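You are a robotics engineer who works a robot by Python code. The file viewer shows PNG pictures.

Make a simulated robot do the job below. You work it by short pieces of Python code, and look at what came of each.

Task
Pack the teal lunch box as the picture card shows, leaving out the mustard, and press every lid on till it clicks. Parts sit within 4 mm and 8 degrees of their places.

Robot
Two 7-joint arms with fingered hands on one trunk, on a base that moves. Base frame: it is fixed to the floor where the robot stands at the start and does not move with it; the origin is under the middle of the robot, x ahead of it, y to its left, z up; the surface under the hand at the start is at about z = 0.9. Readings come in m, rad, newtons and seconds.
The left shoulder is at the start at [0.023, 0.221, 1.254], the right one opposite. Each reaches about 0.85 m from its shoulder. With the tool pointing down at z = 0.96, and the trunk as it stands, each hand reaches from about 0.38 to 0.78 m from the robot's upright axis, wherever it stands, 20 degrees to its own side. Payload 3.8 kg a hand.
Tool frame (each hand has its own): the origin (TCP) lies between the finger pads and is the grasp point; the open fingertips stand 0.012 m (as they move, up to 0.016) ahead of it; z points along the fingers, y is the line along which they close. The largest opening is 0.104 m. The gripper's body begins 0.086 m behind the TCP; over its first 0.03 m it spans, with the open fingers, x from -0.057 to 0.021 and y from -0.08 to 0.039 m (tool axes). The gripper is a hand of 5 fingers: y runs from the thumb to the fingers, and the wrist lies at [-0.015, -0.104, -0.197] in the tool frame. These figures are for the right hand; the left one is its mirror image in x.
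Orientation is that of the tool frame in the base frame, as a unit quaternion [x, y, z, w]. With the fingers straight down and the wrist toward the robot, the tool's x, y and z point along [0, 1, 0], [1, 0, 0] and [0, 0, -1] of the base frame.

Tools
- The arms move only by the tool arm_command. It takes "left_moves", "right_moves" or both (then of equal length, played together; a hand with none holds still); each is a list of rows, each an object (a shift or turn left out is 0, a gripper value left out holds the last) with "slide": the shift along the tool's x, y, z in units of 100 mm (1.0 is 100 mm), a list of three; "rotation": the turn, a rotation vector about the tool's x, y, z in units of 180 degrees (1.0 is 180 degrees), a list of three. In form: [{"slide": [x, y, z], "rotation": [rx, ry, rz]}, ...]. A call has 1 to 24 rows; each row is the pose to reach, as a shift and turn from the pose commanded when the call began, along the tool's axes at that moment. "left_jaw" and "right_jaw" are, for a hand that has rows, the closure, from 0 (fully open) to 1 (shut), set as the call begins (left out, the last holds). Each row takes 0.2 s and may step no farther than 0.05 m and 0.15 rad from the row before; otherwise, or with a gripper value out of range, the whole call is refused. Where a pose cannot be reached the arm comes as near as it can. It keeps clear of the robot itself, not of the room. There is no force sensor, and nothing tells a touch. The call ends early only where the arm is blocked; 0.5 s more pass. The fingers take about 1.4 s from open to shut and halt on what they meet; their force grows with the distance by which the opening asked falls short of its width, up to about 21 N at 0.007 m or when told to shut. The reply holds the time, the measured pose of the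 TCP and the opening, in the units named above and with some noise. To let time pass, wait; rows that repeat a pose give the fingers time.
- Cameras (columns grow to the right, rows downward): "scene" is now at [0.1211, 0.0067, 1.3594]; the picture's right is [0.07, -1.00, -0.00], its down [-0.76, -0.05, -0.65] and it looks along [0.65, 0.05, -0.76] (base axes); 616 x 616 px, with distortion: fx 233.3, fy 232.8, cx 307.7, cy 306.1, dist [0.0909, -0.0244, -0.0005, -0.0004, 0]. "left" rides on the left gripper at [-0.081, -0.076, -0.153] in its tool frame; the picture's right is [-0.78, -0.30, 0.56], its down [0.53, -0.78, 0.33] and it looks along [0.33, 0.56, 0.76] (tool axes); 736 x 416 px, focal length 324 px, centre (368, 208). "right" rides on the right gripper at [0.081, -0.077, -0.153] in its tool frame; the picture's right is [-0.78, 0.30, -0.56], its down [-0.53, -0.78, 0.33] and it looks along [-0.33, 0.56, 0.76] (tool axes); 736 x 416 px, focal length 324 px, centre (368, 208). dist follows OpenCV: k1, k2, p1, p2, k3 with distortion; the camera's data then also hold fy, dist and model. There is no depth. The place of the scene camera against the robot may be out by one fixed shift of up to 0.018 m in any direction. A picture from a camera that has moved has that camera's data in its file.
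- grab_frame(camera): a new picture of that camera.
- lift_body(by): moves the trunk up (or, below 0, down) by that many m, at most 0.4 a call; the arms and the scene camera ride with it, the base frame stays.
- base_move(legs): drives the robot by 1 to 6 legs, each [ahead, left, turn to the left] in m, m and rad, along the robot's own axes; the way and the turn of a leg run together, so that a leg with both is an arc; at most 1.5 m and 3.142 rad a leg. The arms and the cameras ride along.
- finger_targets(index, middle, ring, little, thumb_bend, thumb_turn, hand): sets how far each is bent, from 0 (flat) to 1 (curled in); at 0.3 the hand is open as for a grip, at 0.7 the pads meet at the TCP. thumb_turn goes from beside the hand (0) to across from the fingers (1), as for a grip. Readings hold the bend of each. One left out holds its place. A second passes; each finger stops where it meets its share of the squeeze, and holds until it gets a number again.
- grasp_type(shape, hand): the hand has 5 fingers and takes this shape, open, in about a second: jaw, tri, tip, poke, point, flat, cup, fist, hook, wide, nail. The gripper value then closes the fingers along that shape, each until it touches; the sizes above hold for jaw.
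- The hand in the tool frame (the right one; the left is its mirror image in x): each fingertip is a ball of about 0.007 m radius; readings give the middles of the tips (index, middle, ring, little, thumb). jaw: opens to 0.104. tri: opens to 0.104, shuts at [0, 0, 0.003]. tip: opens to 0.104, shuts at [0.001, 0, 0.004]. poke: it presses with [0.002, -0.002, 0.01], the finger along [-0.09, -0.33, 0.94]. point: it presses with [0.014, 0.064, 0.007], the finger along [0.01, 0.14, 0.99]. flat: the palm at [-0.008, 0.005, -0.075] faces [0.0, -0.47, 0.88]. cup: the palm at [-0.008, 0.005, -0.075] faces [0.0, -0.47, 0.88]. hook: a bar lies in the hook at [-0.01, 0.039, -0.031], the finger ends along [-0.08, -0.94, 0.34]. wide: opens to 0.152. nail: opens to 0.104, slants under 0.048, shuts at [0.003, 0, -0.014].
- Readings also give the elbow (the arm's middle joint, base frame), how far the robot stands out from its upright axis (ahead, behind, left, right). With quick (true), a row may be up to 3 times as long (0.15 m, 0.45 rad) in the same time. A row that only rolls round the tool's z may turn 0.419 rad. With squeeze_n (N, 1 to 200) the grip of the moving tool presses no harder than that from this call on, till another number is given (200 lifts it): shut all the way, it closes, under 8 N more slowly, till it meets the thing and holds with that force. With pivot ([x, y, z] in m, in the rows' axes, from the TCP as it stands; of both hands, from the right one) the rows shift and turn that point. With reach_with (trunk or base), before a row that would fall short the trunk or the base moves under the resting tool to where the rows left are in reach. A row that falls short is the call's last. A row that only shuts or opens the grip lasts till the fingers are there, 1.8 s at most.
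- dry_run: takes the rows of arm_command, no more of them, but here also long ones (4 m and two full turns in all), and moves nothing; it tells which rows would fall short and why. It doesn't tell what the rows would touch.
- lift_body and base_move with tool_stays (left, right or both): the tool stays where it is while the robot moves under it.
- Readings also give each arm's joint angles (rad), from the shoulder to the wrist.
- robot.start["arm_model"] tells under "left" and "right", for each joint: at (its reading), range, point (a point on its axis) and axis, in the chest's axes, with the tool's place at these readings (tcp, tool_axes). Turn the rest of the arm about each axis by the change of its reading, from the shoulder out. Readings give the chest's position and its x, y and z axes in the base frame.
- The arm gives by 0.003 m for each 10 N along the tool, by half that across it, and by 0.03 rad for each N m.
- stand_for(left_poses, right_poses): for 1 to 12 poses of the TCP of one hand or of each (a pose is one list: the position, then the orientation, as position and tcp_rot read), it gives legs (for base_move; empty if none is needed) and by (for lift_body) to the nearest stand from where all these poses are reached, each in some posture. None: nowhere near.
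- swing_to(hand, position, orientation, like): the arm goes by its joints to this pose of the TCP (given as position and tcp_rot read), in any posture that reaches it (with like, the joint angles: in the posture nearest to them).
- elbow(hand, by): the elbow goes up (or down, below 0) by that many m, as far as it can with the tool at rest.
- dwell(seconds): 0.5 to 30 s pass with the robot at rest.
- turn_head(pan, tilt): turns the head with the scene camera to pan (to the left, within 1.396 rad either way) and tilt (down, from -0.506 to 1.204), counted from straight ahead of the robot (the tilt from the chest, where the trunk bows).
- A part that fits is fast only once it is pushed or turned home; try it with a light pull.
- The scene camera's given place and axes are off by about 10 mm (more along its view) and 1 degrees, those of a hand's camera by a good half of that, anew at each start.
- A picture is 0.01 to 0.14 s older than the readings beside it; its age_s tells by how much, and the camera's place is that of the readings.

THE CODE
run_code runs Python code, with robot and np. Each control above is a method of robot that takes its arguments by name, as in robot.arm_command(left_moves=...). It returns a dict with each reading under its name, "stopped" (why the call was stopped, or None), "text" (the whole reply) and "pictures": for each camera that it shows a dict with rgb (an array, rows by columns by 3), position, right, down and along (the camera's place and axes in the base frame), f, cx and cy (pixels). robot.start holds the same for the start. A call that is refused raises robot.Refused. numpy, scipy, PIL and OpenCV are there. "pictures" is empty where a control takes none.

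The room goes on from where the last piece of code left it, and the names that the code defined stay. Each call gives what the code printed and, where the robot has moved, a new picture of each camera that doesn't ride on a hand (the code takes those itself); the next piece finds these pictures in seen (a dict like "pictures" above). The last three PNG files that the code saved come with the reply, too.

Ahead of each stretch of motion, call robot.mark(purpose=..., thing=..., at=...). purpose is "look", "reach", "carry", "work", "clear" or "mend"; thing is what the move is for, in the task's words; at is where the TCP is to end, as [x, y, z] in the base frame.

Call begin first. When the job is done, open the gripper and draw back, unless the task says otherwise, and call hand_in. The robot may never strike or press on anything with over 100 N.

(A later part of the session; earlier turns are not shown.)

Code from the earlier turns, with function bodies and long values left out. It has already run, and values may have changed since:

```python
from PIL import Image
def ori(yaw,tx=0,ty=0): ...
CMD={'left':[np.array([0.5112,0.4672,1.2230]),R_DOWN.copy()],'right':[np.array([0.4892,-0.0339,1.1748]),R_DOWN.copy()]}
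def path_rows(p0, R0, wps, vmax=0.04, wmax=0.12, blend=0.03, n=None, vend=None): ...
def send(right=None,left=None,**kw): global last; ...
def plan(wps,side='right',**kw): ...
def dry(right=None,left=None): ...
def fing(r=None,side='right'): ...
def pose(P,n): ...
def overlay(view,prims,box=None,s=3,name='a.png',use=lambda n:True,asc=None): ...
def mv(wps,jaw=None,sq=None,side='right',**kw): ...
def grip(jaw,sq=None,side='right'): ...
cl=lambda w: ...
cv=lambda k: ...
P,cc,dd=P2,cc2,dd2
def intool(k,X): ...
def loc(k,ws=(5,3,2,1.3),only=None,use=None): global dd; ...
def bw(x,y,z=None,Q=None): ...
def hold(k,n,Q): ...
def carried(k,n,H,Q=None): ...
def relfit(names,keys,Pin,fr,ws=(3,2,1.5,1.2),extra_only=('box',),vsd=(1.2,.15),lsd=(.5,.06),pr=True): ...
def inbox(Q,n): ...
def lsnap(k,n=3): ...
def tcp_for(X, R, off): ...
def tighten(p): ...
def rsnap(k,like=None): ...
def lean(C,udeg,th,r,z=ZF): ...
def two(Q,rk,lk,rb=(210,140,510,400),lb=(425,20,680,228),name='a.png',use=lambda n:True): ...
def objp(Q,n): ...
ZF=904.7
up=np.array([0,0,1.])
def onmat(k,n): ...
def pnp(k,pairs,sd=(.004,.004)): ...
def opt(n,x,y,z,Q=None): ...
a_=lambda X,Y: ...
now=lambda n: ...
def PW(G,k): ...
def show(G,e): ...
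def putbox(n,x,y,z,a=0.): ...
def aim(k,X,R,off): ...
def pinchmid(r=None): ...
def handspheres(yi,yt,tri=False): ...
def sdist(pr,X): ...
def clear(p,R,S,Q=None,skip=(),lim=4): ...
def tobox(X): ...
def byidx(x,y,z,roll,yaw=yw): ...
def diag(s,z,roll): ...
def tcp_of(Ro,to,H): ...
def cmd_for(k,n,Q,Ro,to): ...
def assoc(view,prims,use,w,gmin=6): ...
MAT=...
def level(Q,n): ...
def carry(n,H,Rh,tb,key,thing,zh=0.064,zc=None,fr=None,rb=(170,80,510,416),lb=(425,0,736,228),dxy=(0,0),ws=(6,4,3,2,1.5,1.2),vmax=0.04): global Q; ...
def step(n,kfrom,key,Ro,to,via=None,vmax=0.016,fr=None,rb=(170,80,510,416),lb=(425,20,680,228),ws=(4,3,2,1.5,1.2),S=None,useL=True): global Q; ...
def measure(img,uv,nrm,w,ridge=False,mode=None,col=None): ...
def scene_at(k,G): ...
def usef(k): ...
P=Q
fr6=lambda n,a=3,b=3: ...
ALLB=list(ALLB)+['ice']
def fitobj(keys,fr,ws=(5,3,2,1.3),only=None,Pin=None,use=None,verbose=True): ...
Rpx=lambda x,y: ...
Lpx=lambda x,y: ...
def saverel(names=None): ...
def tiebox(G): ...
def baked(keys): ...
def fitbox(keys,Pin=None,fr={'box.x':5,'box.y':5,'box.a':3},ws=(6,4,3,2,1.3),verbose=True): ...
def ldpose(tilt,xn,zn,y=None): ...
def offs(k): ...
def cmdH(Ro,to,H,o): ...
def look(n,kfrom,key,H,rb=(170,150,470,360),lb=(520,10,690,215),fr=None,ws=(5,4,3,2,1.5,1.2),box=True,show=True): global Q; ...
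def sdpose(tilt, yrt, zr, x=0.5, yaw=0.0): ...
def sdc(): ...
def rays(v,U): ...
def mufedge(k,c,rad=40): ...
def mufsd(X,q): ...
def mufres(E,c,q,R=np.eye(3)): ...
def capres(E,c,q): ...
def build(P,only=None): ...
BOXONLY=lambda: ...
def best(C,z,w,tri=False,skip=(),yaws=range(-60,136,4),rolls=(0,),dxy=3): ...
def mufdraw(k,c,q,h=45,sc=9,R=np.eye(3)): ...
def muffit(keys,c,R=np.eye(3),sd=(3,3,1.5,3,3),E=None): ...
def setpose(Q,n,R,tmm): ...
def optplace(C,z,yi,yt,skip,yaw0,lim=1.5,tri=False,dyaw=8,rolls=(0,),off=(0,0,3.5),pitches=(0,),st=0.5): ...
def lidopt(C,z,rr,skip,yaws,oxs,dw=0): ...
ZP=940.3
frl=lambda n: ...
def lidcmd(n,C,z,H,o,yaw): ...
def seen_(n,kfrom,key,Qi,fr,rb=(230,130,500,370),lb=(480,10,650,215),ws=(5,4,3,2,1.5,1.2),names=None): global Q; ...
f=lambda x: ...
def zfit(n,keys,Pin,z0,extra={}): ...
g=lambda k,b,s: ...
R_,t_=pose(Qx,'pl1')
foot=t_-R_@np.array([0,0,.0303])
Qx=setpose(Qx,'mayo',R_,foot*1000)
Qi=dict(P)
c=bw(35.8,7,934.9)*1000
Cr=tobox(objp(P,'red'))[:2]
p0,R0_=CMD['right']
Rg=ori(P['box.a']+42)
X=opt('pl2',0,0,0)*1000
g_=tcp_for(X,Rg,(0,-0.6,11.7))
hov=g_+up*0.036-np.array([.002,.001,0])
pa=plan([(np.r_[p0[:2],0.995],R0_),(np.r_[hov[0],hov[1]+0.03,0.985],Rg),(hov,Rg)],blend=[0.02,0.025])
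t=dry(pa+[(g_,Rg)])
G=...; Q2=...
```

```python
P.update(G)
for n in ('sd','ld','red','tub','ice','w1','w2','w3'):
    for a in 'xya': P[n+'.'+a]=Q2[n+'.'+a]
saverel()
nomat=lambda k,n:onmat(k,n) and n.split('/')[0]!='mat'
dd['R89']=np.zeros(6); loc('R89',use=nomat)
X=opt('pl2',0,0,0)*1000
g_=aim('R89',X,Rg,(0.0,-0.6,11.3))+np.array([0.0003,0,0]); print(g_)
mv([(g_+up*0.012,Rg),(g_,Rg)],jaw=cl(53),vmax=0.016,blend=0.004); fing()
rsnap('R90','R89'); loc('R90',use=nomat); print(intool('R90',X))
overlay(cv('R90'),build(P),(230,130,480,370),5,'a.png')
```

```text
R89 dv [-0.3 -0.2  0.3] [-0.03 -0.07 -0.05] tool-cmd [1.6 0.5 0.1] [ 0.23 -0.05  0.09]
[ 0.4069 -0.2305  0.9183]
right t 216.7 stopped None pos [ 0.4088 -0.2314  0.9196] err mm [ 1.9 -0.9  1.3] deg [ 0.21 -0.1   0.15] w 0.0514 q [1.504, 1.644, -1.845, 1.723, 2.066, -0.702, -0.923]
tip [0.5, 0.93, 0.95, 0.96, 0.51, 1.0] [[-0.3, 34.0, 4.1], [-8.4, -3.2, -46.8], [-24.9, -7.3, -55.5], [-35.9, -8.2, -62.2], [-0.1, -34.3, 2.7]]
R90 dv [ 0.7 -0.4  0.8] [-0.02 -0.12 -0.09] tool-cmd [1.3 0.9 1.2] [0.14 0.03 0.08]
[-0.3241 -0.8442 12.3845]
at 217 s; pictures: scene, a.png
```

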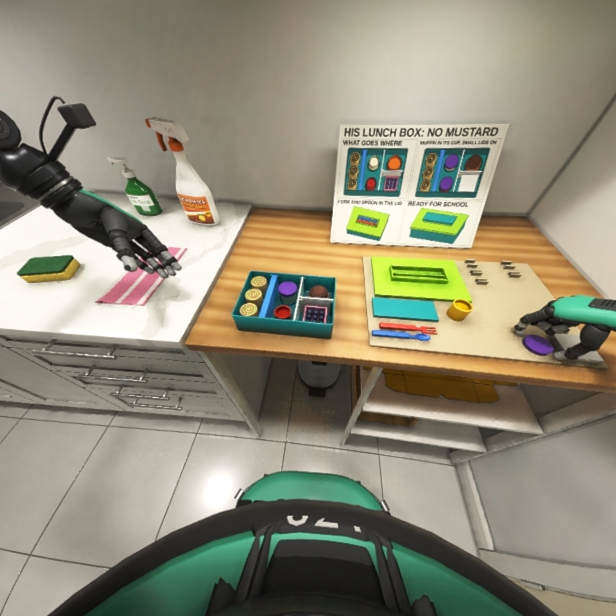

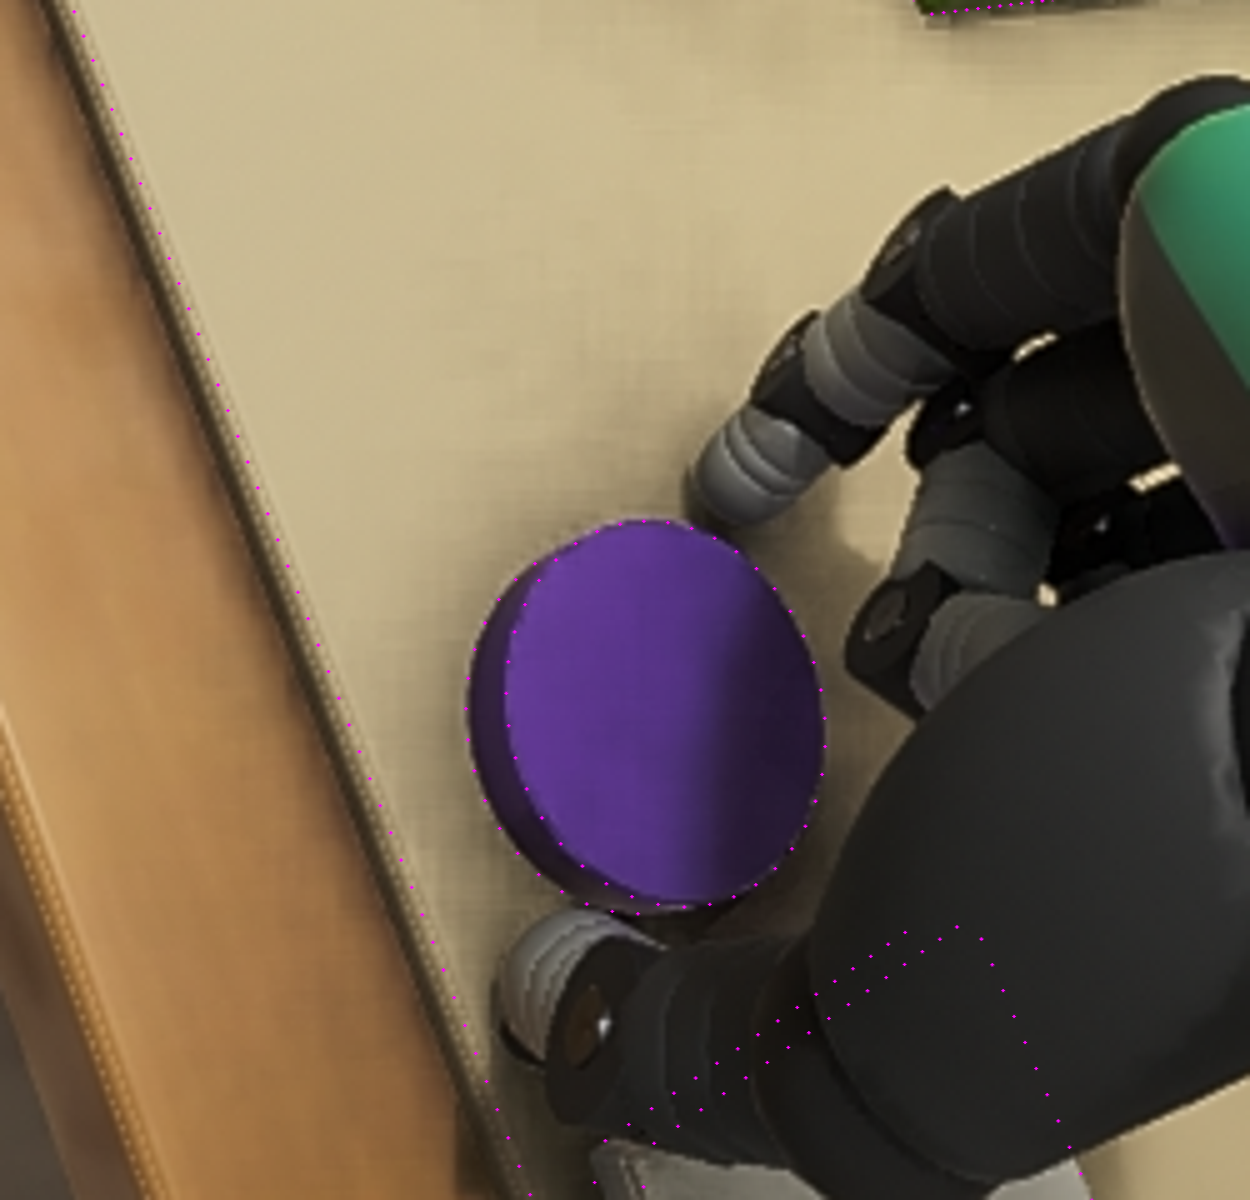

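```python
r=grip(1.0,8)
rsnap('R91','R90'); loc('R91',use=lambda k,n:nomat(k,n) and not n.startswith('pl2'))
Q=fitobj(['R91'],frl('pl2'),Pin={**P,'pl2.rx':0,'pl2.ry':0})
H=hold('R91','pl2',Q); print(H[1]*1000)
overlay(cv('R91'),build(Q),(230,130,480,370),5,'b.png')
wd=[v for k,v in r.items() if 'width' in k or 'open' in k]; print([(k,v) for k,v in r.items() if 'width' in k or 'open' in k])
```

```text
right t 217.4 stopped None pos [ 0.4083 -0.2313  0.9199] err mm [ 1.4 -0.8  1.6] deg [ 0.21 -0.1   0.  ] w 0.043 q [1.504, 1.644, -1.843, 1.723, 2.065, -0.7, -0.922]
tip [0.53, 0.93, 0.95, 0.96, 0.52, 1.0] [[-1.0, 27.9, 4.2], [-8.0, -3.4, -46.9], [-24.9, -7.3, -55.5], [-35.9, -8.2, -62.2], [0.6, -29.3, 3.0]]
R91 dv [ 0.7 -0.2  0.4] [-0.02 -0.05 -0.05] tool-cmd [0.9 1.1 1.2] [ 0.07 -0.03 -0.02]
{'R91': (39, 0.23)}
pl2.x 407.98(0.7); pl2.y -229.92(0.3); pl2.z 906.97(0.8); pl2.rx 0.00(1.6); pl2.ry 0.12(1.0)
[-0.5325 -0.2042 12.6147]
[('left_grip_width', 0.1035), ('right_grip_width', 0.043)]
at 217 s; pictures: scene, b.png
```

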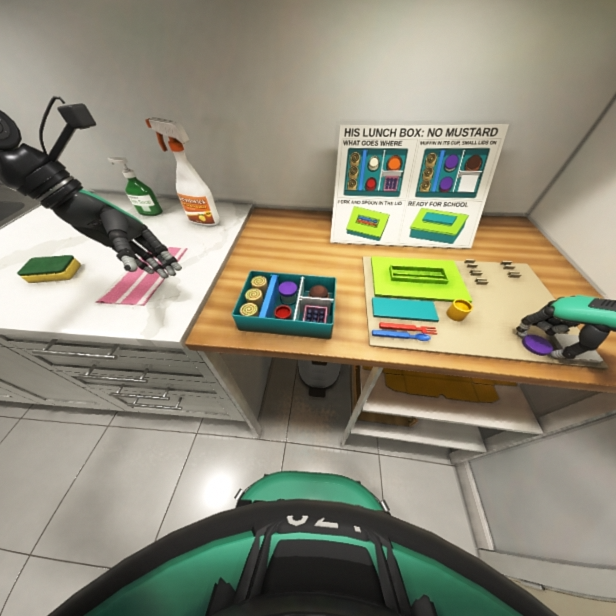

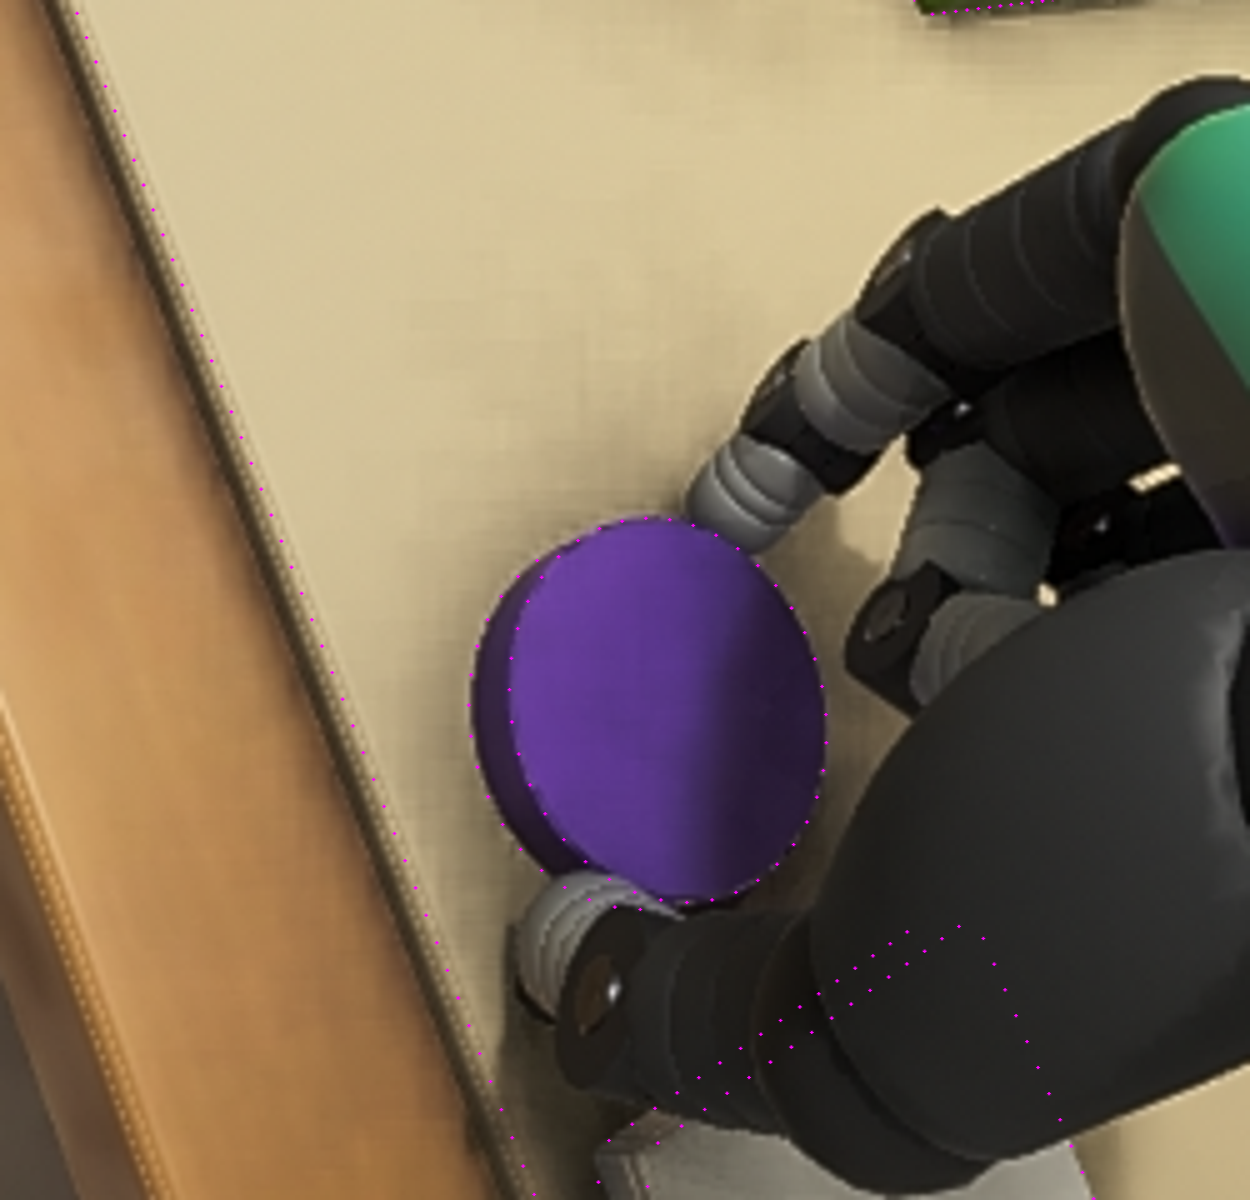

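```python
p0,R0_=CMD['right']; Cr=tobox(objp(P,'red'))[:2]
robot.mark(purpose='carry',thing='purple lid',at=(bw(Cr[0],Cr[1],950)).tolist())
r=send([(p0+up*0.0005,R0_),(p0+up*0.003,R0_),(p0+up*0.011,R0_),(p0+up*0.02,R0_)],right_jaw=1.0,squeeze_n=8); fing()
rsnap('R92','R91'); loc('R92',use=lambda k,n:nomat(k,n) and not n.startswith('pl2'))
Q=fitobj(['R92'],frl('pl2'),Pin=carried('R92','pl2',H,P))
H=hold('R92','pl2',Q); print(H[1]*1000)
overlay(cv('R92'),build(Q),(230,130,480,370),4,'b.png')
if 0.0365<r['right_grip_width']<0.042 and H[1][2]<0.0133 and abs(Q['pl2.rx'])+abs(Q['pl2.ry'])<4:
    Rh=ori(P['box.a']+39.5); tb=bw(Cr[0],Cr[1],ZP)-np.array([.0007,.0017,0])
    p0,R0_=CMD['right']; tg=tb-Rh@H[1]; hov=tg+up*0.020
    pa=plan([(p0+up*0.055+np.array([0,0.02,0]),R0_),(np.r_[hov[0],hov[1]-0.02,0.995],Rh),(hov,Rh)],blend=[0.03,0.018])
    t=dry(pa+[(tg,Rh)]).split('\n')[0]; print(len(pa),t)
    if t.startswith('every'):
        send(pa); fing(); MAT.discard('pl2')
        look('pl2','76','93',H,rb=(230,130,500,370),lb=(480,10,650,215),fr=frl('pl2'))
```

```text
right t 218.6 stopped None pos [ 0.4086 -0.2316  0.9388] err mm [ 1.7 -1.1  0.5] deg [ 0.16 -0.2   0.  ] w 0.0408 q [1.518, 1.67, -1.803, 1.749, 2.037, -0.747, -0.883]
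tip [0.55, 0.99, 1.0, 1.0, 0.53, 1.0] [[-0.1, 25.9, 3.9], [-8.3, -2.9, -56.3], [-24.5, -5.9, -62.8], [-35.1, -7.8, -69.0], [0.3, -28.3, 3.3]]
R92 dv [-0.2 -0.4 -0.6] [-0.05 -0.01 -0.03] tool-cmd [ 1.   0.7 -0. ] [ 0.13 -0.08  0.02]
{'R92': (38, 0.14)}
pl2.x 408.02(0.7); pl2.y -230.15(0.3); pl2.z 925.60(0.8); pl2.rx 0.19(1.5); pl2.ry 0.04(1.0)
[-0.3469 -0.2074 12.7008]
17 every row is in reach
right t 222.4 stopped None pos [0.4427 0.2917 0.9724] err mm [ 0.8 -0.8 -0.6] deg [ 0.05  0.36 -0.02] w 0.0411 q [1.494, 0.412, -1.663, 1.854, 0.892, -1.059, 0.993]
tip [0.55, 1.0, 1.0, 1.0, 0.53, 1.0] [[-0.1, 25.9, 3.9], [-8.5, -2.1, -59.4], [-25.4, -4.5, -66.2], [-36.9, -5.8, -70.8], [1.0, -28.3, 3.2]]
box moved [ 0.04 -0.08  0.04]
{'R93': (541, 0.2), 'L93': (685, 0.13)}
  R93 [ 0.39 -0.25 -0.43 -0.14 -0.07 -0.06]  L93 [ 0.   -0.06 -0.11  0.   -0.01  0.01]
  pl2 x -36.6 y 6.3 z 962.5 tilt 0.0 1.2 yaw 1.0 {'x': 0.4, 'y': 0.3, 'z': 0.5, 'rx': 1.2, 'ry': 1.3}
hold [-0.3469 -0.2074 12.7008] [ 0.859  -0.6551 11.1743] tool-cmd [0.6 0.7 0.6]
at 222 s; pictures: scene, b.png, a.png
```

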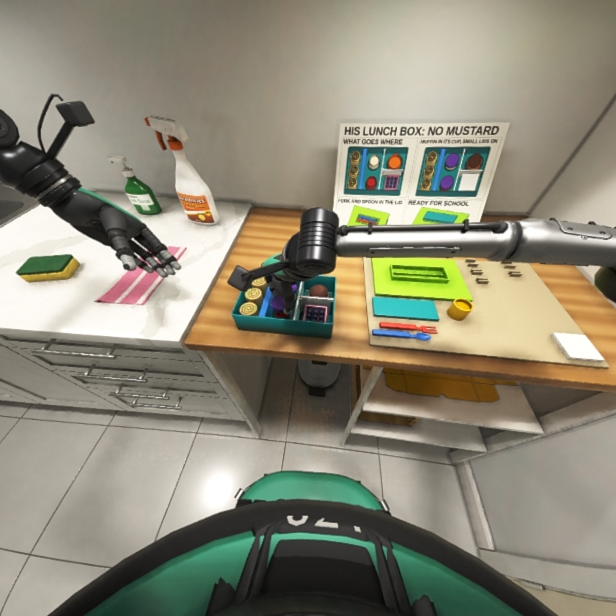

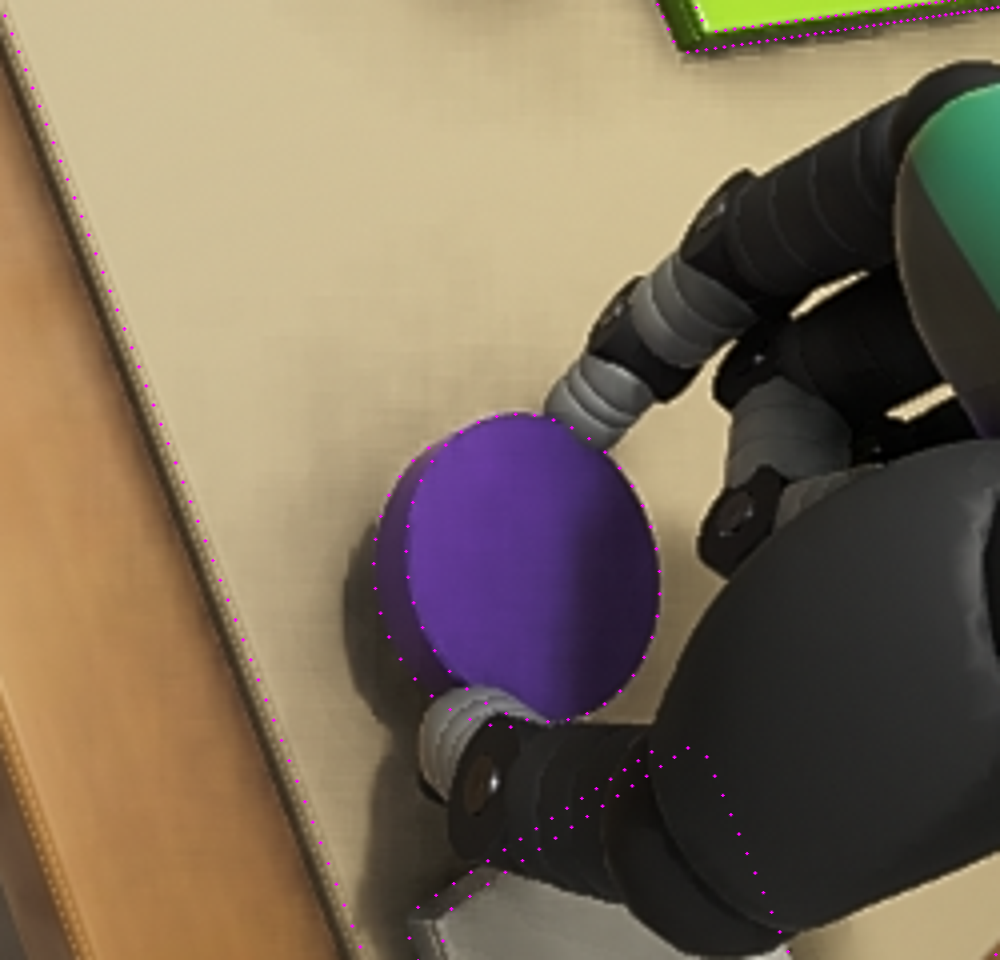

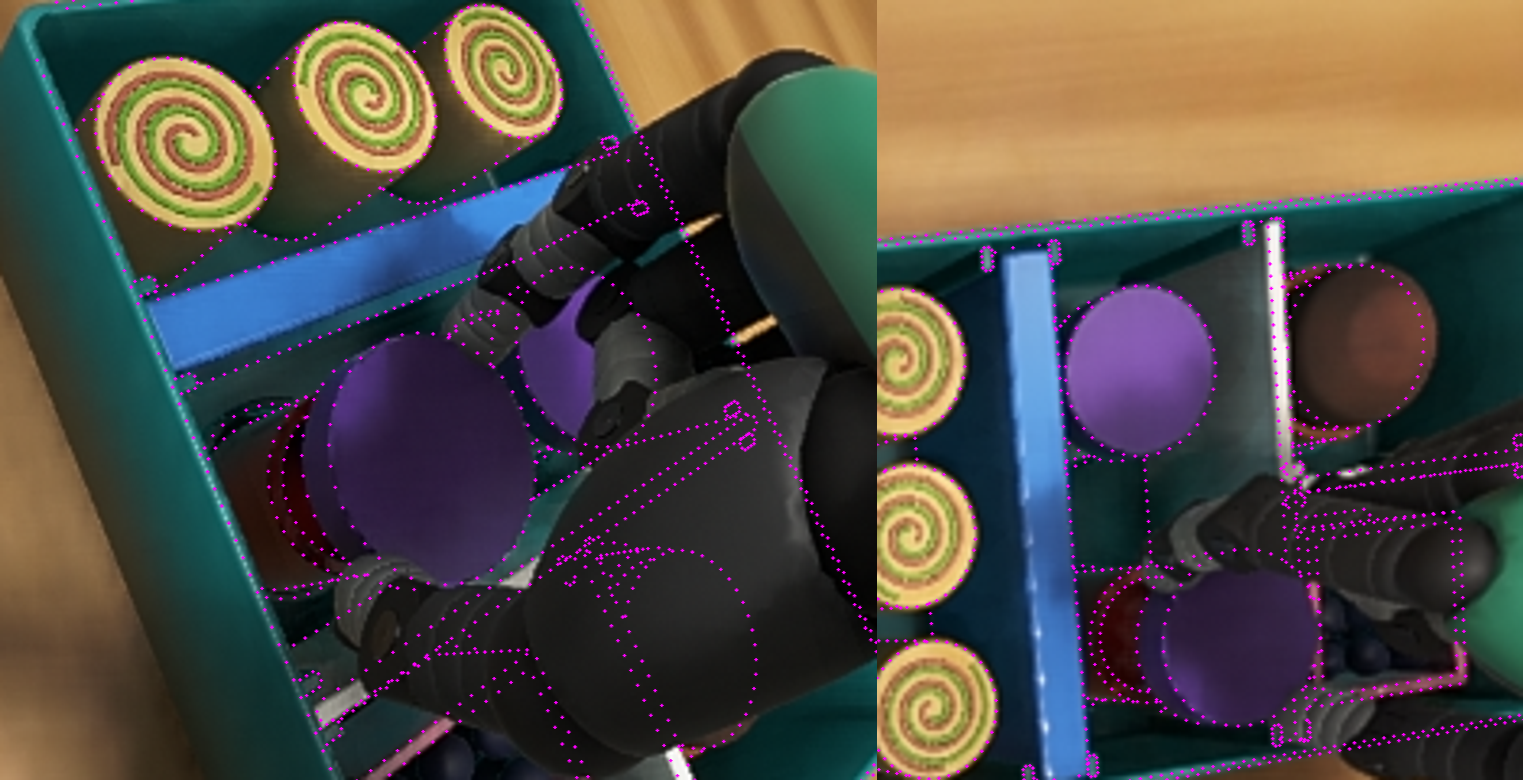

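```python
H=hold('R93','pl2',Q); o=offs('R93')
def lidcmd0(n,C,z,H,o,yaw):
    Rh=ori(P['box.a']+yaw); return bw(C[0],C[1],z)-Rh@H[1]-o[0],o[1]@Rh
w=lidcmd0('pl2',Cr,942.8,H,o,40); print(clear(w[0]+o[0],w[1],handspheres(25.9,-28.3),skip=('pl2','red'),lim=2.5))
mv([w],vmax=0.009); fing()
look('pl2','93','94',H,rb=(230,130,500,370),lb=(480,40,650,245),fr=frl('pl2'))
```

```text
{'thb-box/wx1': 1.9, 'thb-ld': 1.4, 'thb-box/rib7': 1.7}
right t 223.6 stopped None pos [0.4437 0.2913 0.9533] err mm [ 0.7 -1.4 -0. ] deg [0.06 0.14 0.04] w 0.0411 q [1.457, 0.408, -1.686, 1.836, 0.838, -1.028, 0.998]
tip [0.55, 1.0, 1.0, 1.0, 0.53, 1.0] [[-0.1, 25.9, 3.9], [-8.5, -2.1, -59.4], [-25.4, -4.5, -66.2], [-36.9, -5.8, -70.8], [1.0, -28.3, 3.2]]
box moved [ 0.07 -0.12  0.03]
{'R94': (449, 0.17), 'L94': (614, 0.12)}
  R94 [-0.42 -0.06  0.86 -0.08 -0.05 -0.18]  L94 [-0.02  0.03 -0.1   0.   -0.    0.01]
  pl2 x -35.3 y 6.2 z 941.7 tilt 0.8 0.2 yaw 1.4 {'x': 0.5, 'y': 0.4, 'z': 0.6, 'rx': 1.5, 'ry': 1.7}
hold [ 0.859  -0.6551 11.1743] [ 0.4016 -0.776  12.228 ] tool-cmd [0.4 0.8 0.6]
at 224 s; pictures: scene, a.png
```

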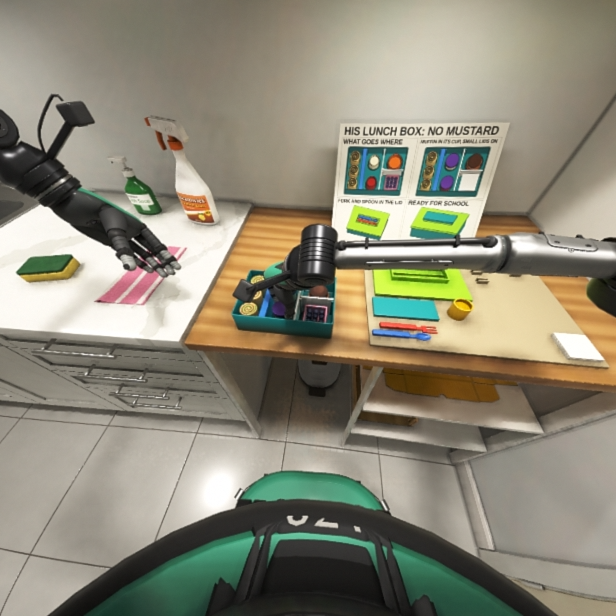

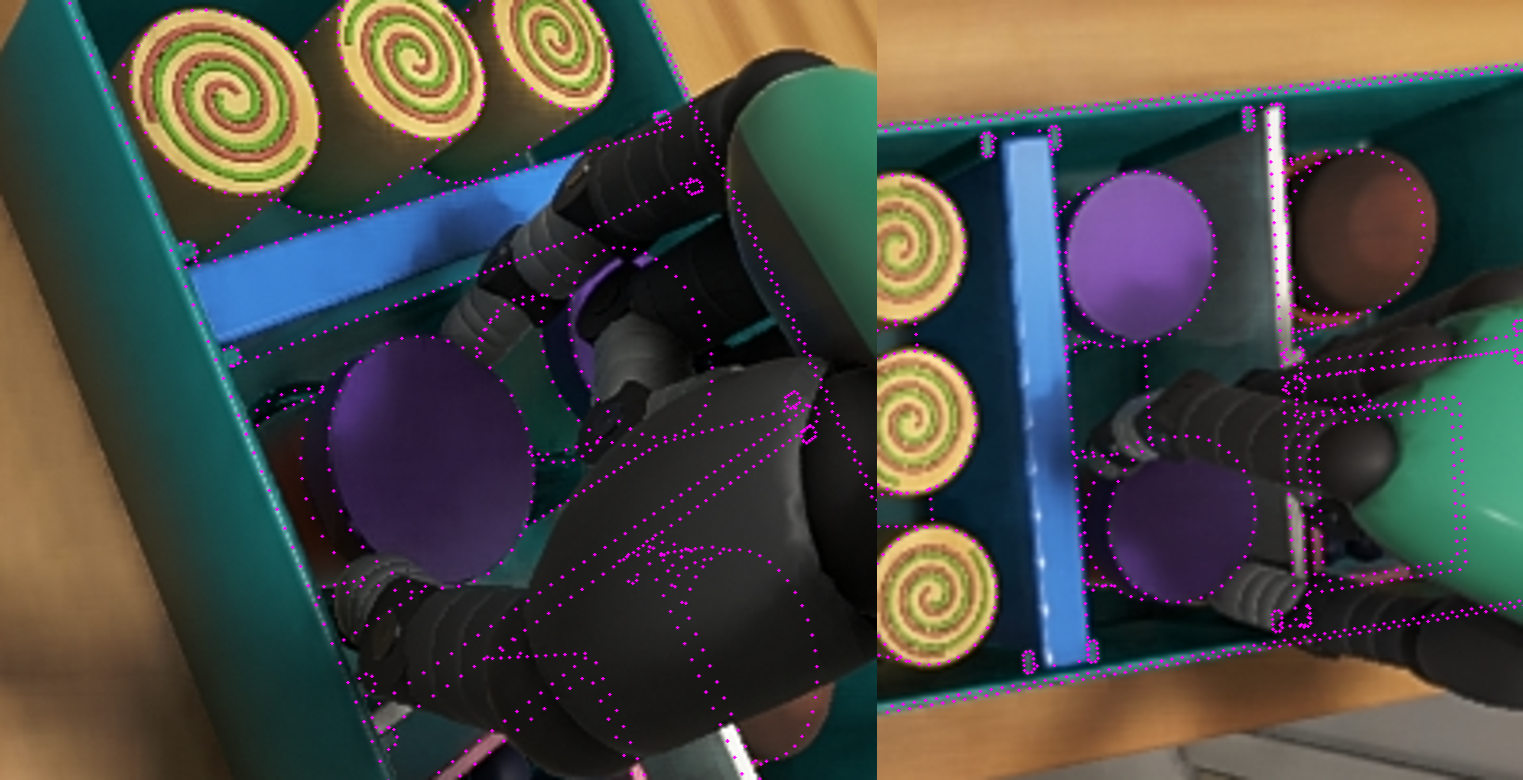

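```python
H=hold('R94','pl2',Q); o=offs('R94')
w=lidcmd0('pl2',Cr,935.2,H,o,39.5); p0,R0_=CMD['right']; print(clear(w[0]+o[0],w[1],handspheres(25.9,-28.3),skip=('pl2','red'),lim=2.5),(w[0]-p0)*1000)
send([(np.r_[w[0][:2],p0[2]-.001],w[1]),(w[0]+up*.0025,w[1]),w]); fing()
look('pl2','94','95',H,rb=(230,130,500,370),lb=(480,40,650,245),fr=frl('pl2'))
```

```text
{'thb-box/wx1': -1.8, 'idx-ice': 1.6, 'thb-ld': -1.5, 'thb-box/rib7': -1.6} [ 0.0037  0.4038 -6.4792]
right t 225.0 stopped None pos [0.4442 0.2931 0.9478] err mm [ 1.1 -0.   1. ] deg [-0.04 -0.25  0.05] w 0.041 q [1.447, 0.398, -1.703, 1.822, 0.815, -1.016, 1.019]
tip [0.55, 1.0, 1.0, 1.0, 0.53, 1.0] [[-0.1, 25.9, 3.9], [-8.5, -2.1, -59.4], [-25.4, -4.5, -66.2], [-36.9, -5.8, -70.8], [1.0, -28.3, 3.2]]
box moved [ 0.08 -0.16  0.03]
{'R95': (426, 0.19), 'L95': (594, 0.12)}
  R95 [ 0.11 -0.03  0.52 -0.09 -0.04 -0.09]  L95 [-0.03  0.09 -0.08  0.   -0.    0.01]
  pl2 x -35.2 y 6.9 z 935.6 tilt 0.8 0.2 yaw 1.0 {'x': 0.5, 'y': 0.4, 'z': 0.7, 'rx': 1.5, 'ry': 1.8}
hold [ 0.4016 -0.776  12.228 ] [ 0.3644 -0.7844 11.8154] tool-cmd [0.6 1.1 0.6]
at 225 s; pictures: scene, a.png
```

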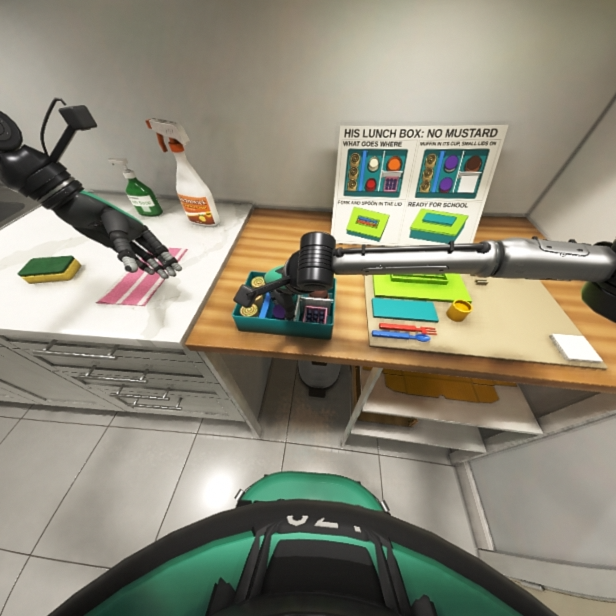

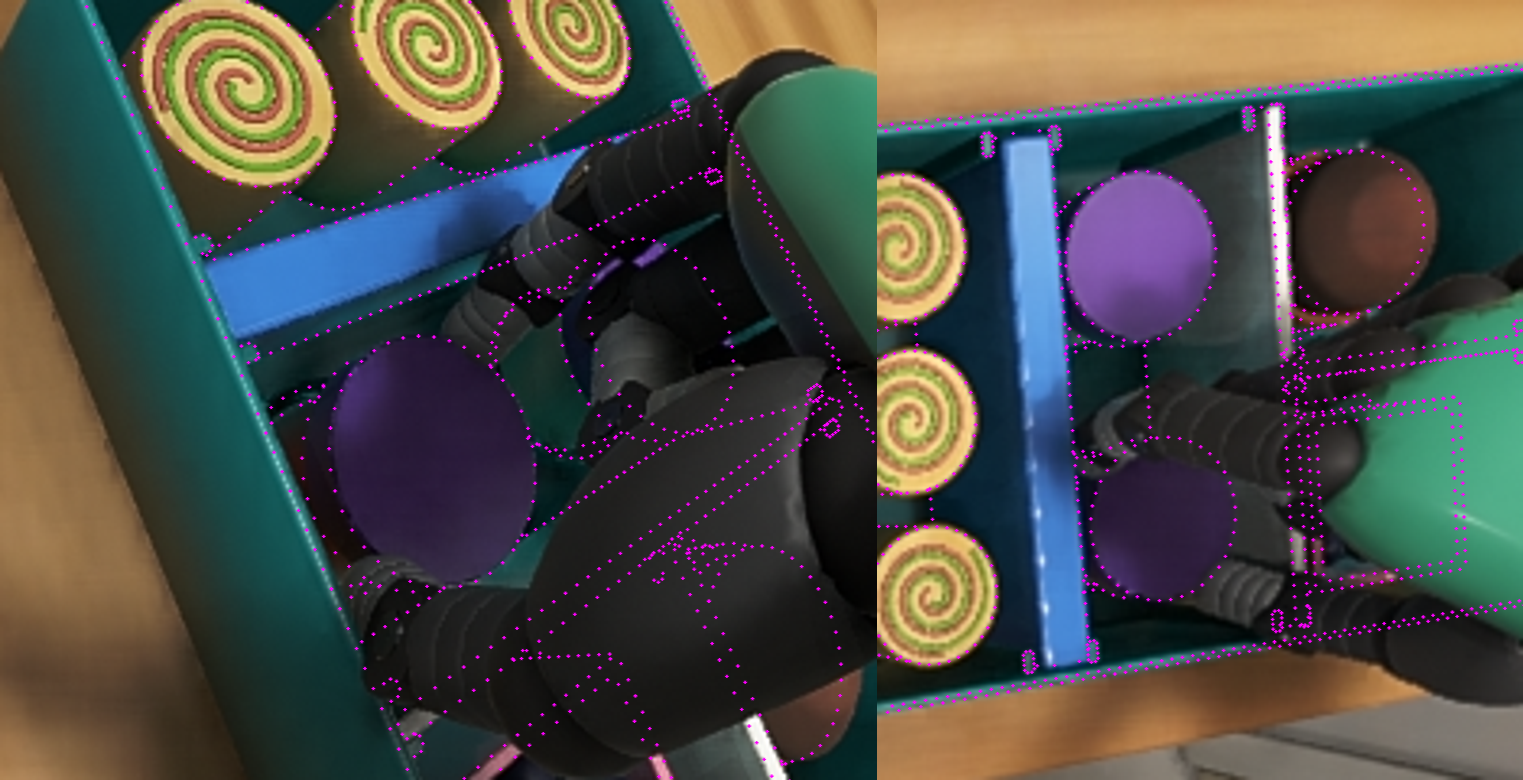

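```python
p0,R0_=CMD['right']; ty=R0_[:,1]
Q95=dict(Q)
res={}
for ro in (0,):
    Rg=ori(P['wl.a']+90,ro); X=opt('wl',0,0,0)*1000; g_=tcp_for(X,Rg,(0,-0.6,11.5)); hov=g_+up*0.036
    pa=[(p0+up*0.001+ty*0.0005,R0_),(p0+up*0.004+ty*0.0008,R0_),(p0+up*0.012+ty*0.0008,R0_)]
    pa+=path_rows(pa[-1][0],R0_,[(np.r_[p0[:2],0.998],R0_),(np.r_[hov[0],hov[1]+0.03,0.985],Rg),(hov,Rg)],blend=[0.02,0.025])
    print(len(pa),dry(pa+[(g_,Rg)])[:600],g_)
print(robot.start['arm_model']['right'].keys() if isinstance(robot.start['arm_model']['right'],dict) else '')
```

```text
22 every row is in reach
right fingertips at the last pose, as now bent (base frame): [[0.408, -0.272, 0.914], [0.415, -0.301, 0.977], [0.432, -0.303, 0.984], [0.444, -0.306, 0.988], [0.405, -0.326, 0.915]] [ 0.4065 -0.2978  0.9186]
dict_keys(['at', 'range', 'point', 'axis', 'slides', 'tcp', 'tool_axes'])
at 225 s; pictures: scene
```

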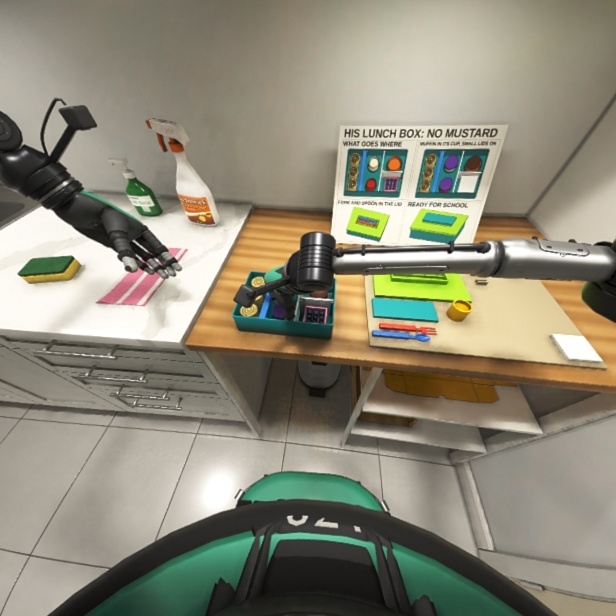

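```python
robot.mark(purpose='reach',thing='white lid',at=g_.tolist())
r=send(pa,right_jaw=cl(44)); fing(); print(r.get('right_elbow'))
putbox('pl2',-35.3,6.8,935.3)
rsnap('R96'); loc('R96',use=nomat)
Q=fitobj(['R96'],{'wl.x':2,'wl.y':2,'wl.a':2,'wl.lx':.5,'wl.ly':.5})
overlay(cv('R96'),build(Q),(150,110,510,416),4,'a.png')
lsnap('L96'); G=fitbox(['L96'],ws=(3,2,1.3))
Q2=relfit(['sd','ld','pl2','tub'],['L96'],{**G,**{k:v for k,v in P.items() if k.startswith('pl2')}},{'sd.x':1,'sd.y':1,'sd.a':1,'ld.x':.5,'ld.y':.5,'pl2.x':1,'pl2.y':1,'tub.x':1,'tub.y':1,'tub.a':1},extra_only=ALLB)
overlay(cv('L96'),build(Q2),(425,40,690,228),6,'c.png')
```

```text
right t 229.9 stopped None pos [ 0.4077 -0.2975  0.9551] err mm [1.2 0.3 0.5] deg [ 0.    0.   -0.09] w 0.0439 q [1.34, 1.333, -1.534, 1.068, 2.255, -1.518, -1.894]
tip [0.54, 1.0, 1.0, 1.0, 0.53, 1.0] [[-0.1, 27.5, 3.1], [-8.5, -2.1, -59.4], [-26.5, -4.0, -66.2], [-36.9, -5.8, -70.8], [1.3, -29.7, 2.9]]
[0.1162, -0.2862, 1.2272]
R96 dv [ 1.5 -0.6 -0. ] [-0.07  0.08  0.13] tool-cmd [ 1.2  0.1 -0.4] [ 0.05  0.09 -0.22]
{'R96': (56, 0.09)}
wl.x 406.18(0.3); wl.y -298.45(0.2); wl.a -2.72(0.5); wl.lx 56.79(0.5); wl.ly 56.75(0.3)
{'L96': (953, 0.14)}
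box.x 477.61(0.1); box.y 285.03(0.1); box.a -3.35(0.0)
{'L96': (964, 0.13)}
  L96 [-0.03  0.01 -0.01  0.01  0.    0.01]
  sd x -0.2 y -66.3 z 904.7 tilt 0.0 0.0 yaw -0.0 {'x': 0.2, 'y': 0.6, 'a': 0.4}
  ld x -0.0 y -25.0 z 904.7 tilt 0.0 0.0 yaw 90.0 {'x': 0.4, 'y': 0.2}
  pl2 x -35.4 y 6.8 z 935.3 tilt 0.0 0.0 yaw -0.0 {'x': 0.6, 'y': 0.5}
  tub x -37.9 y -67.0 z 904.7 tilt 0.0 0.0 yaw -0.2 {'x': 0.2, 'y': 0.2, 'a': 0.5}
at 230 s; pictures: scene, a.png, c.png
```

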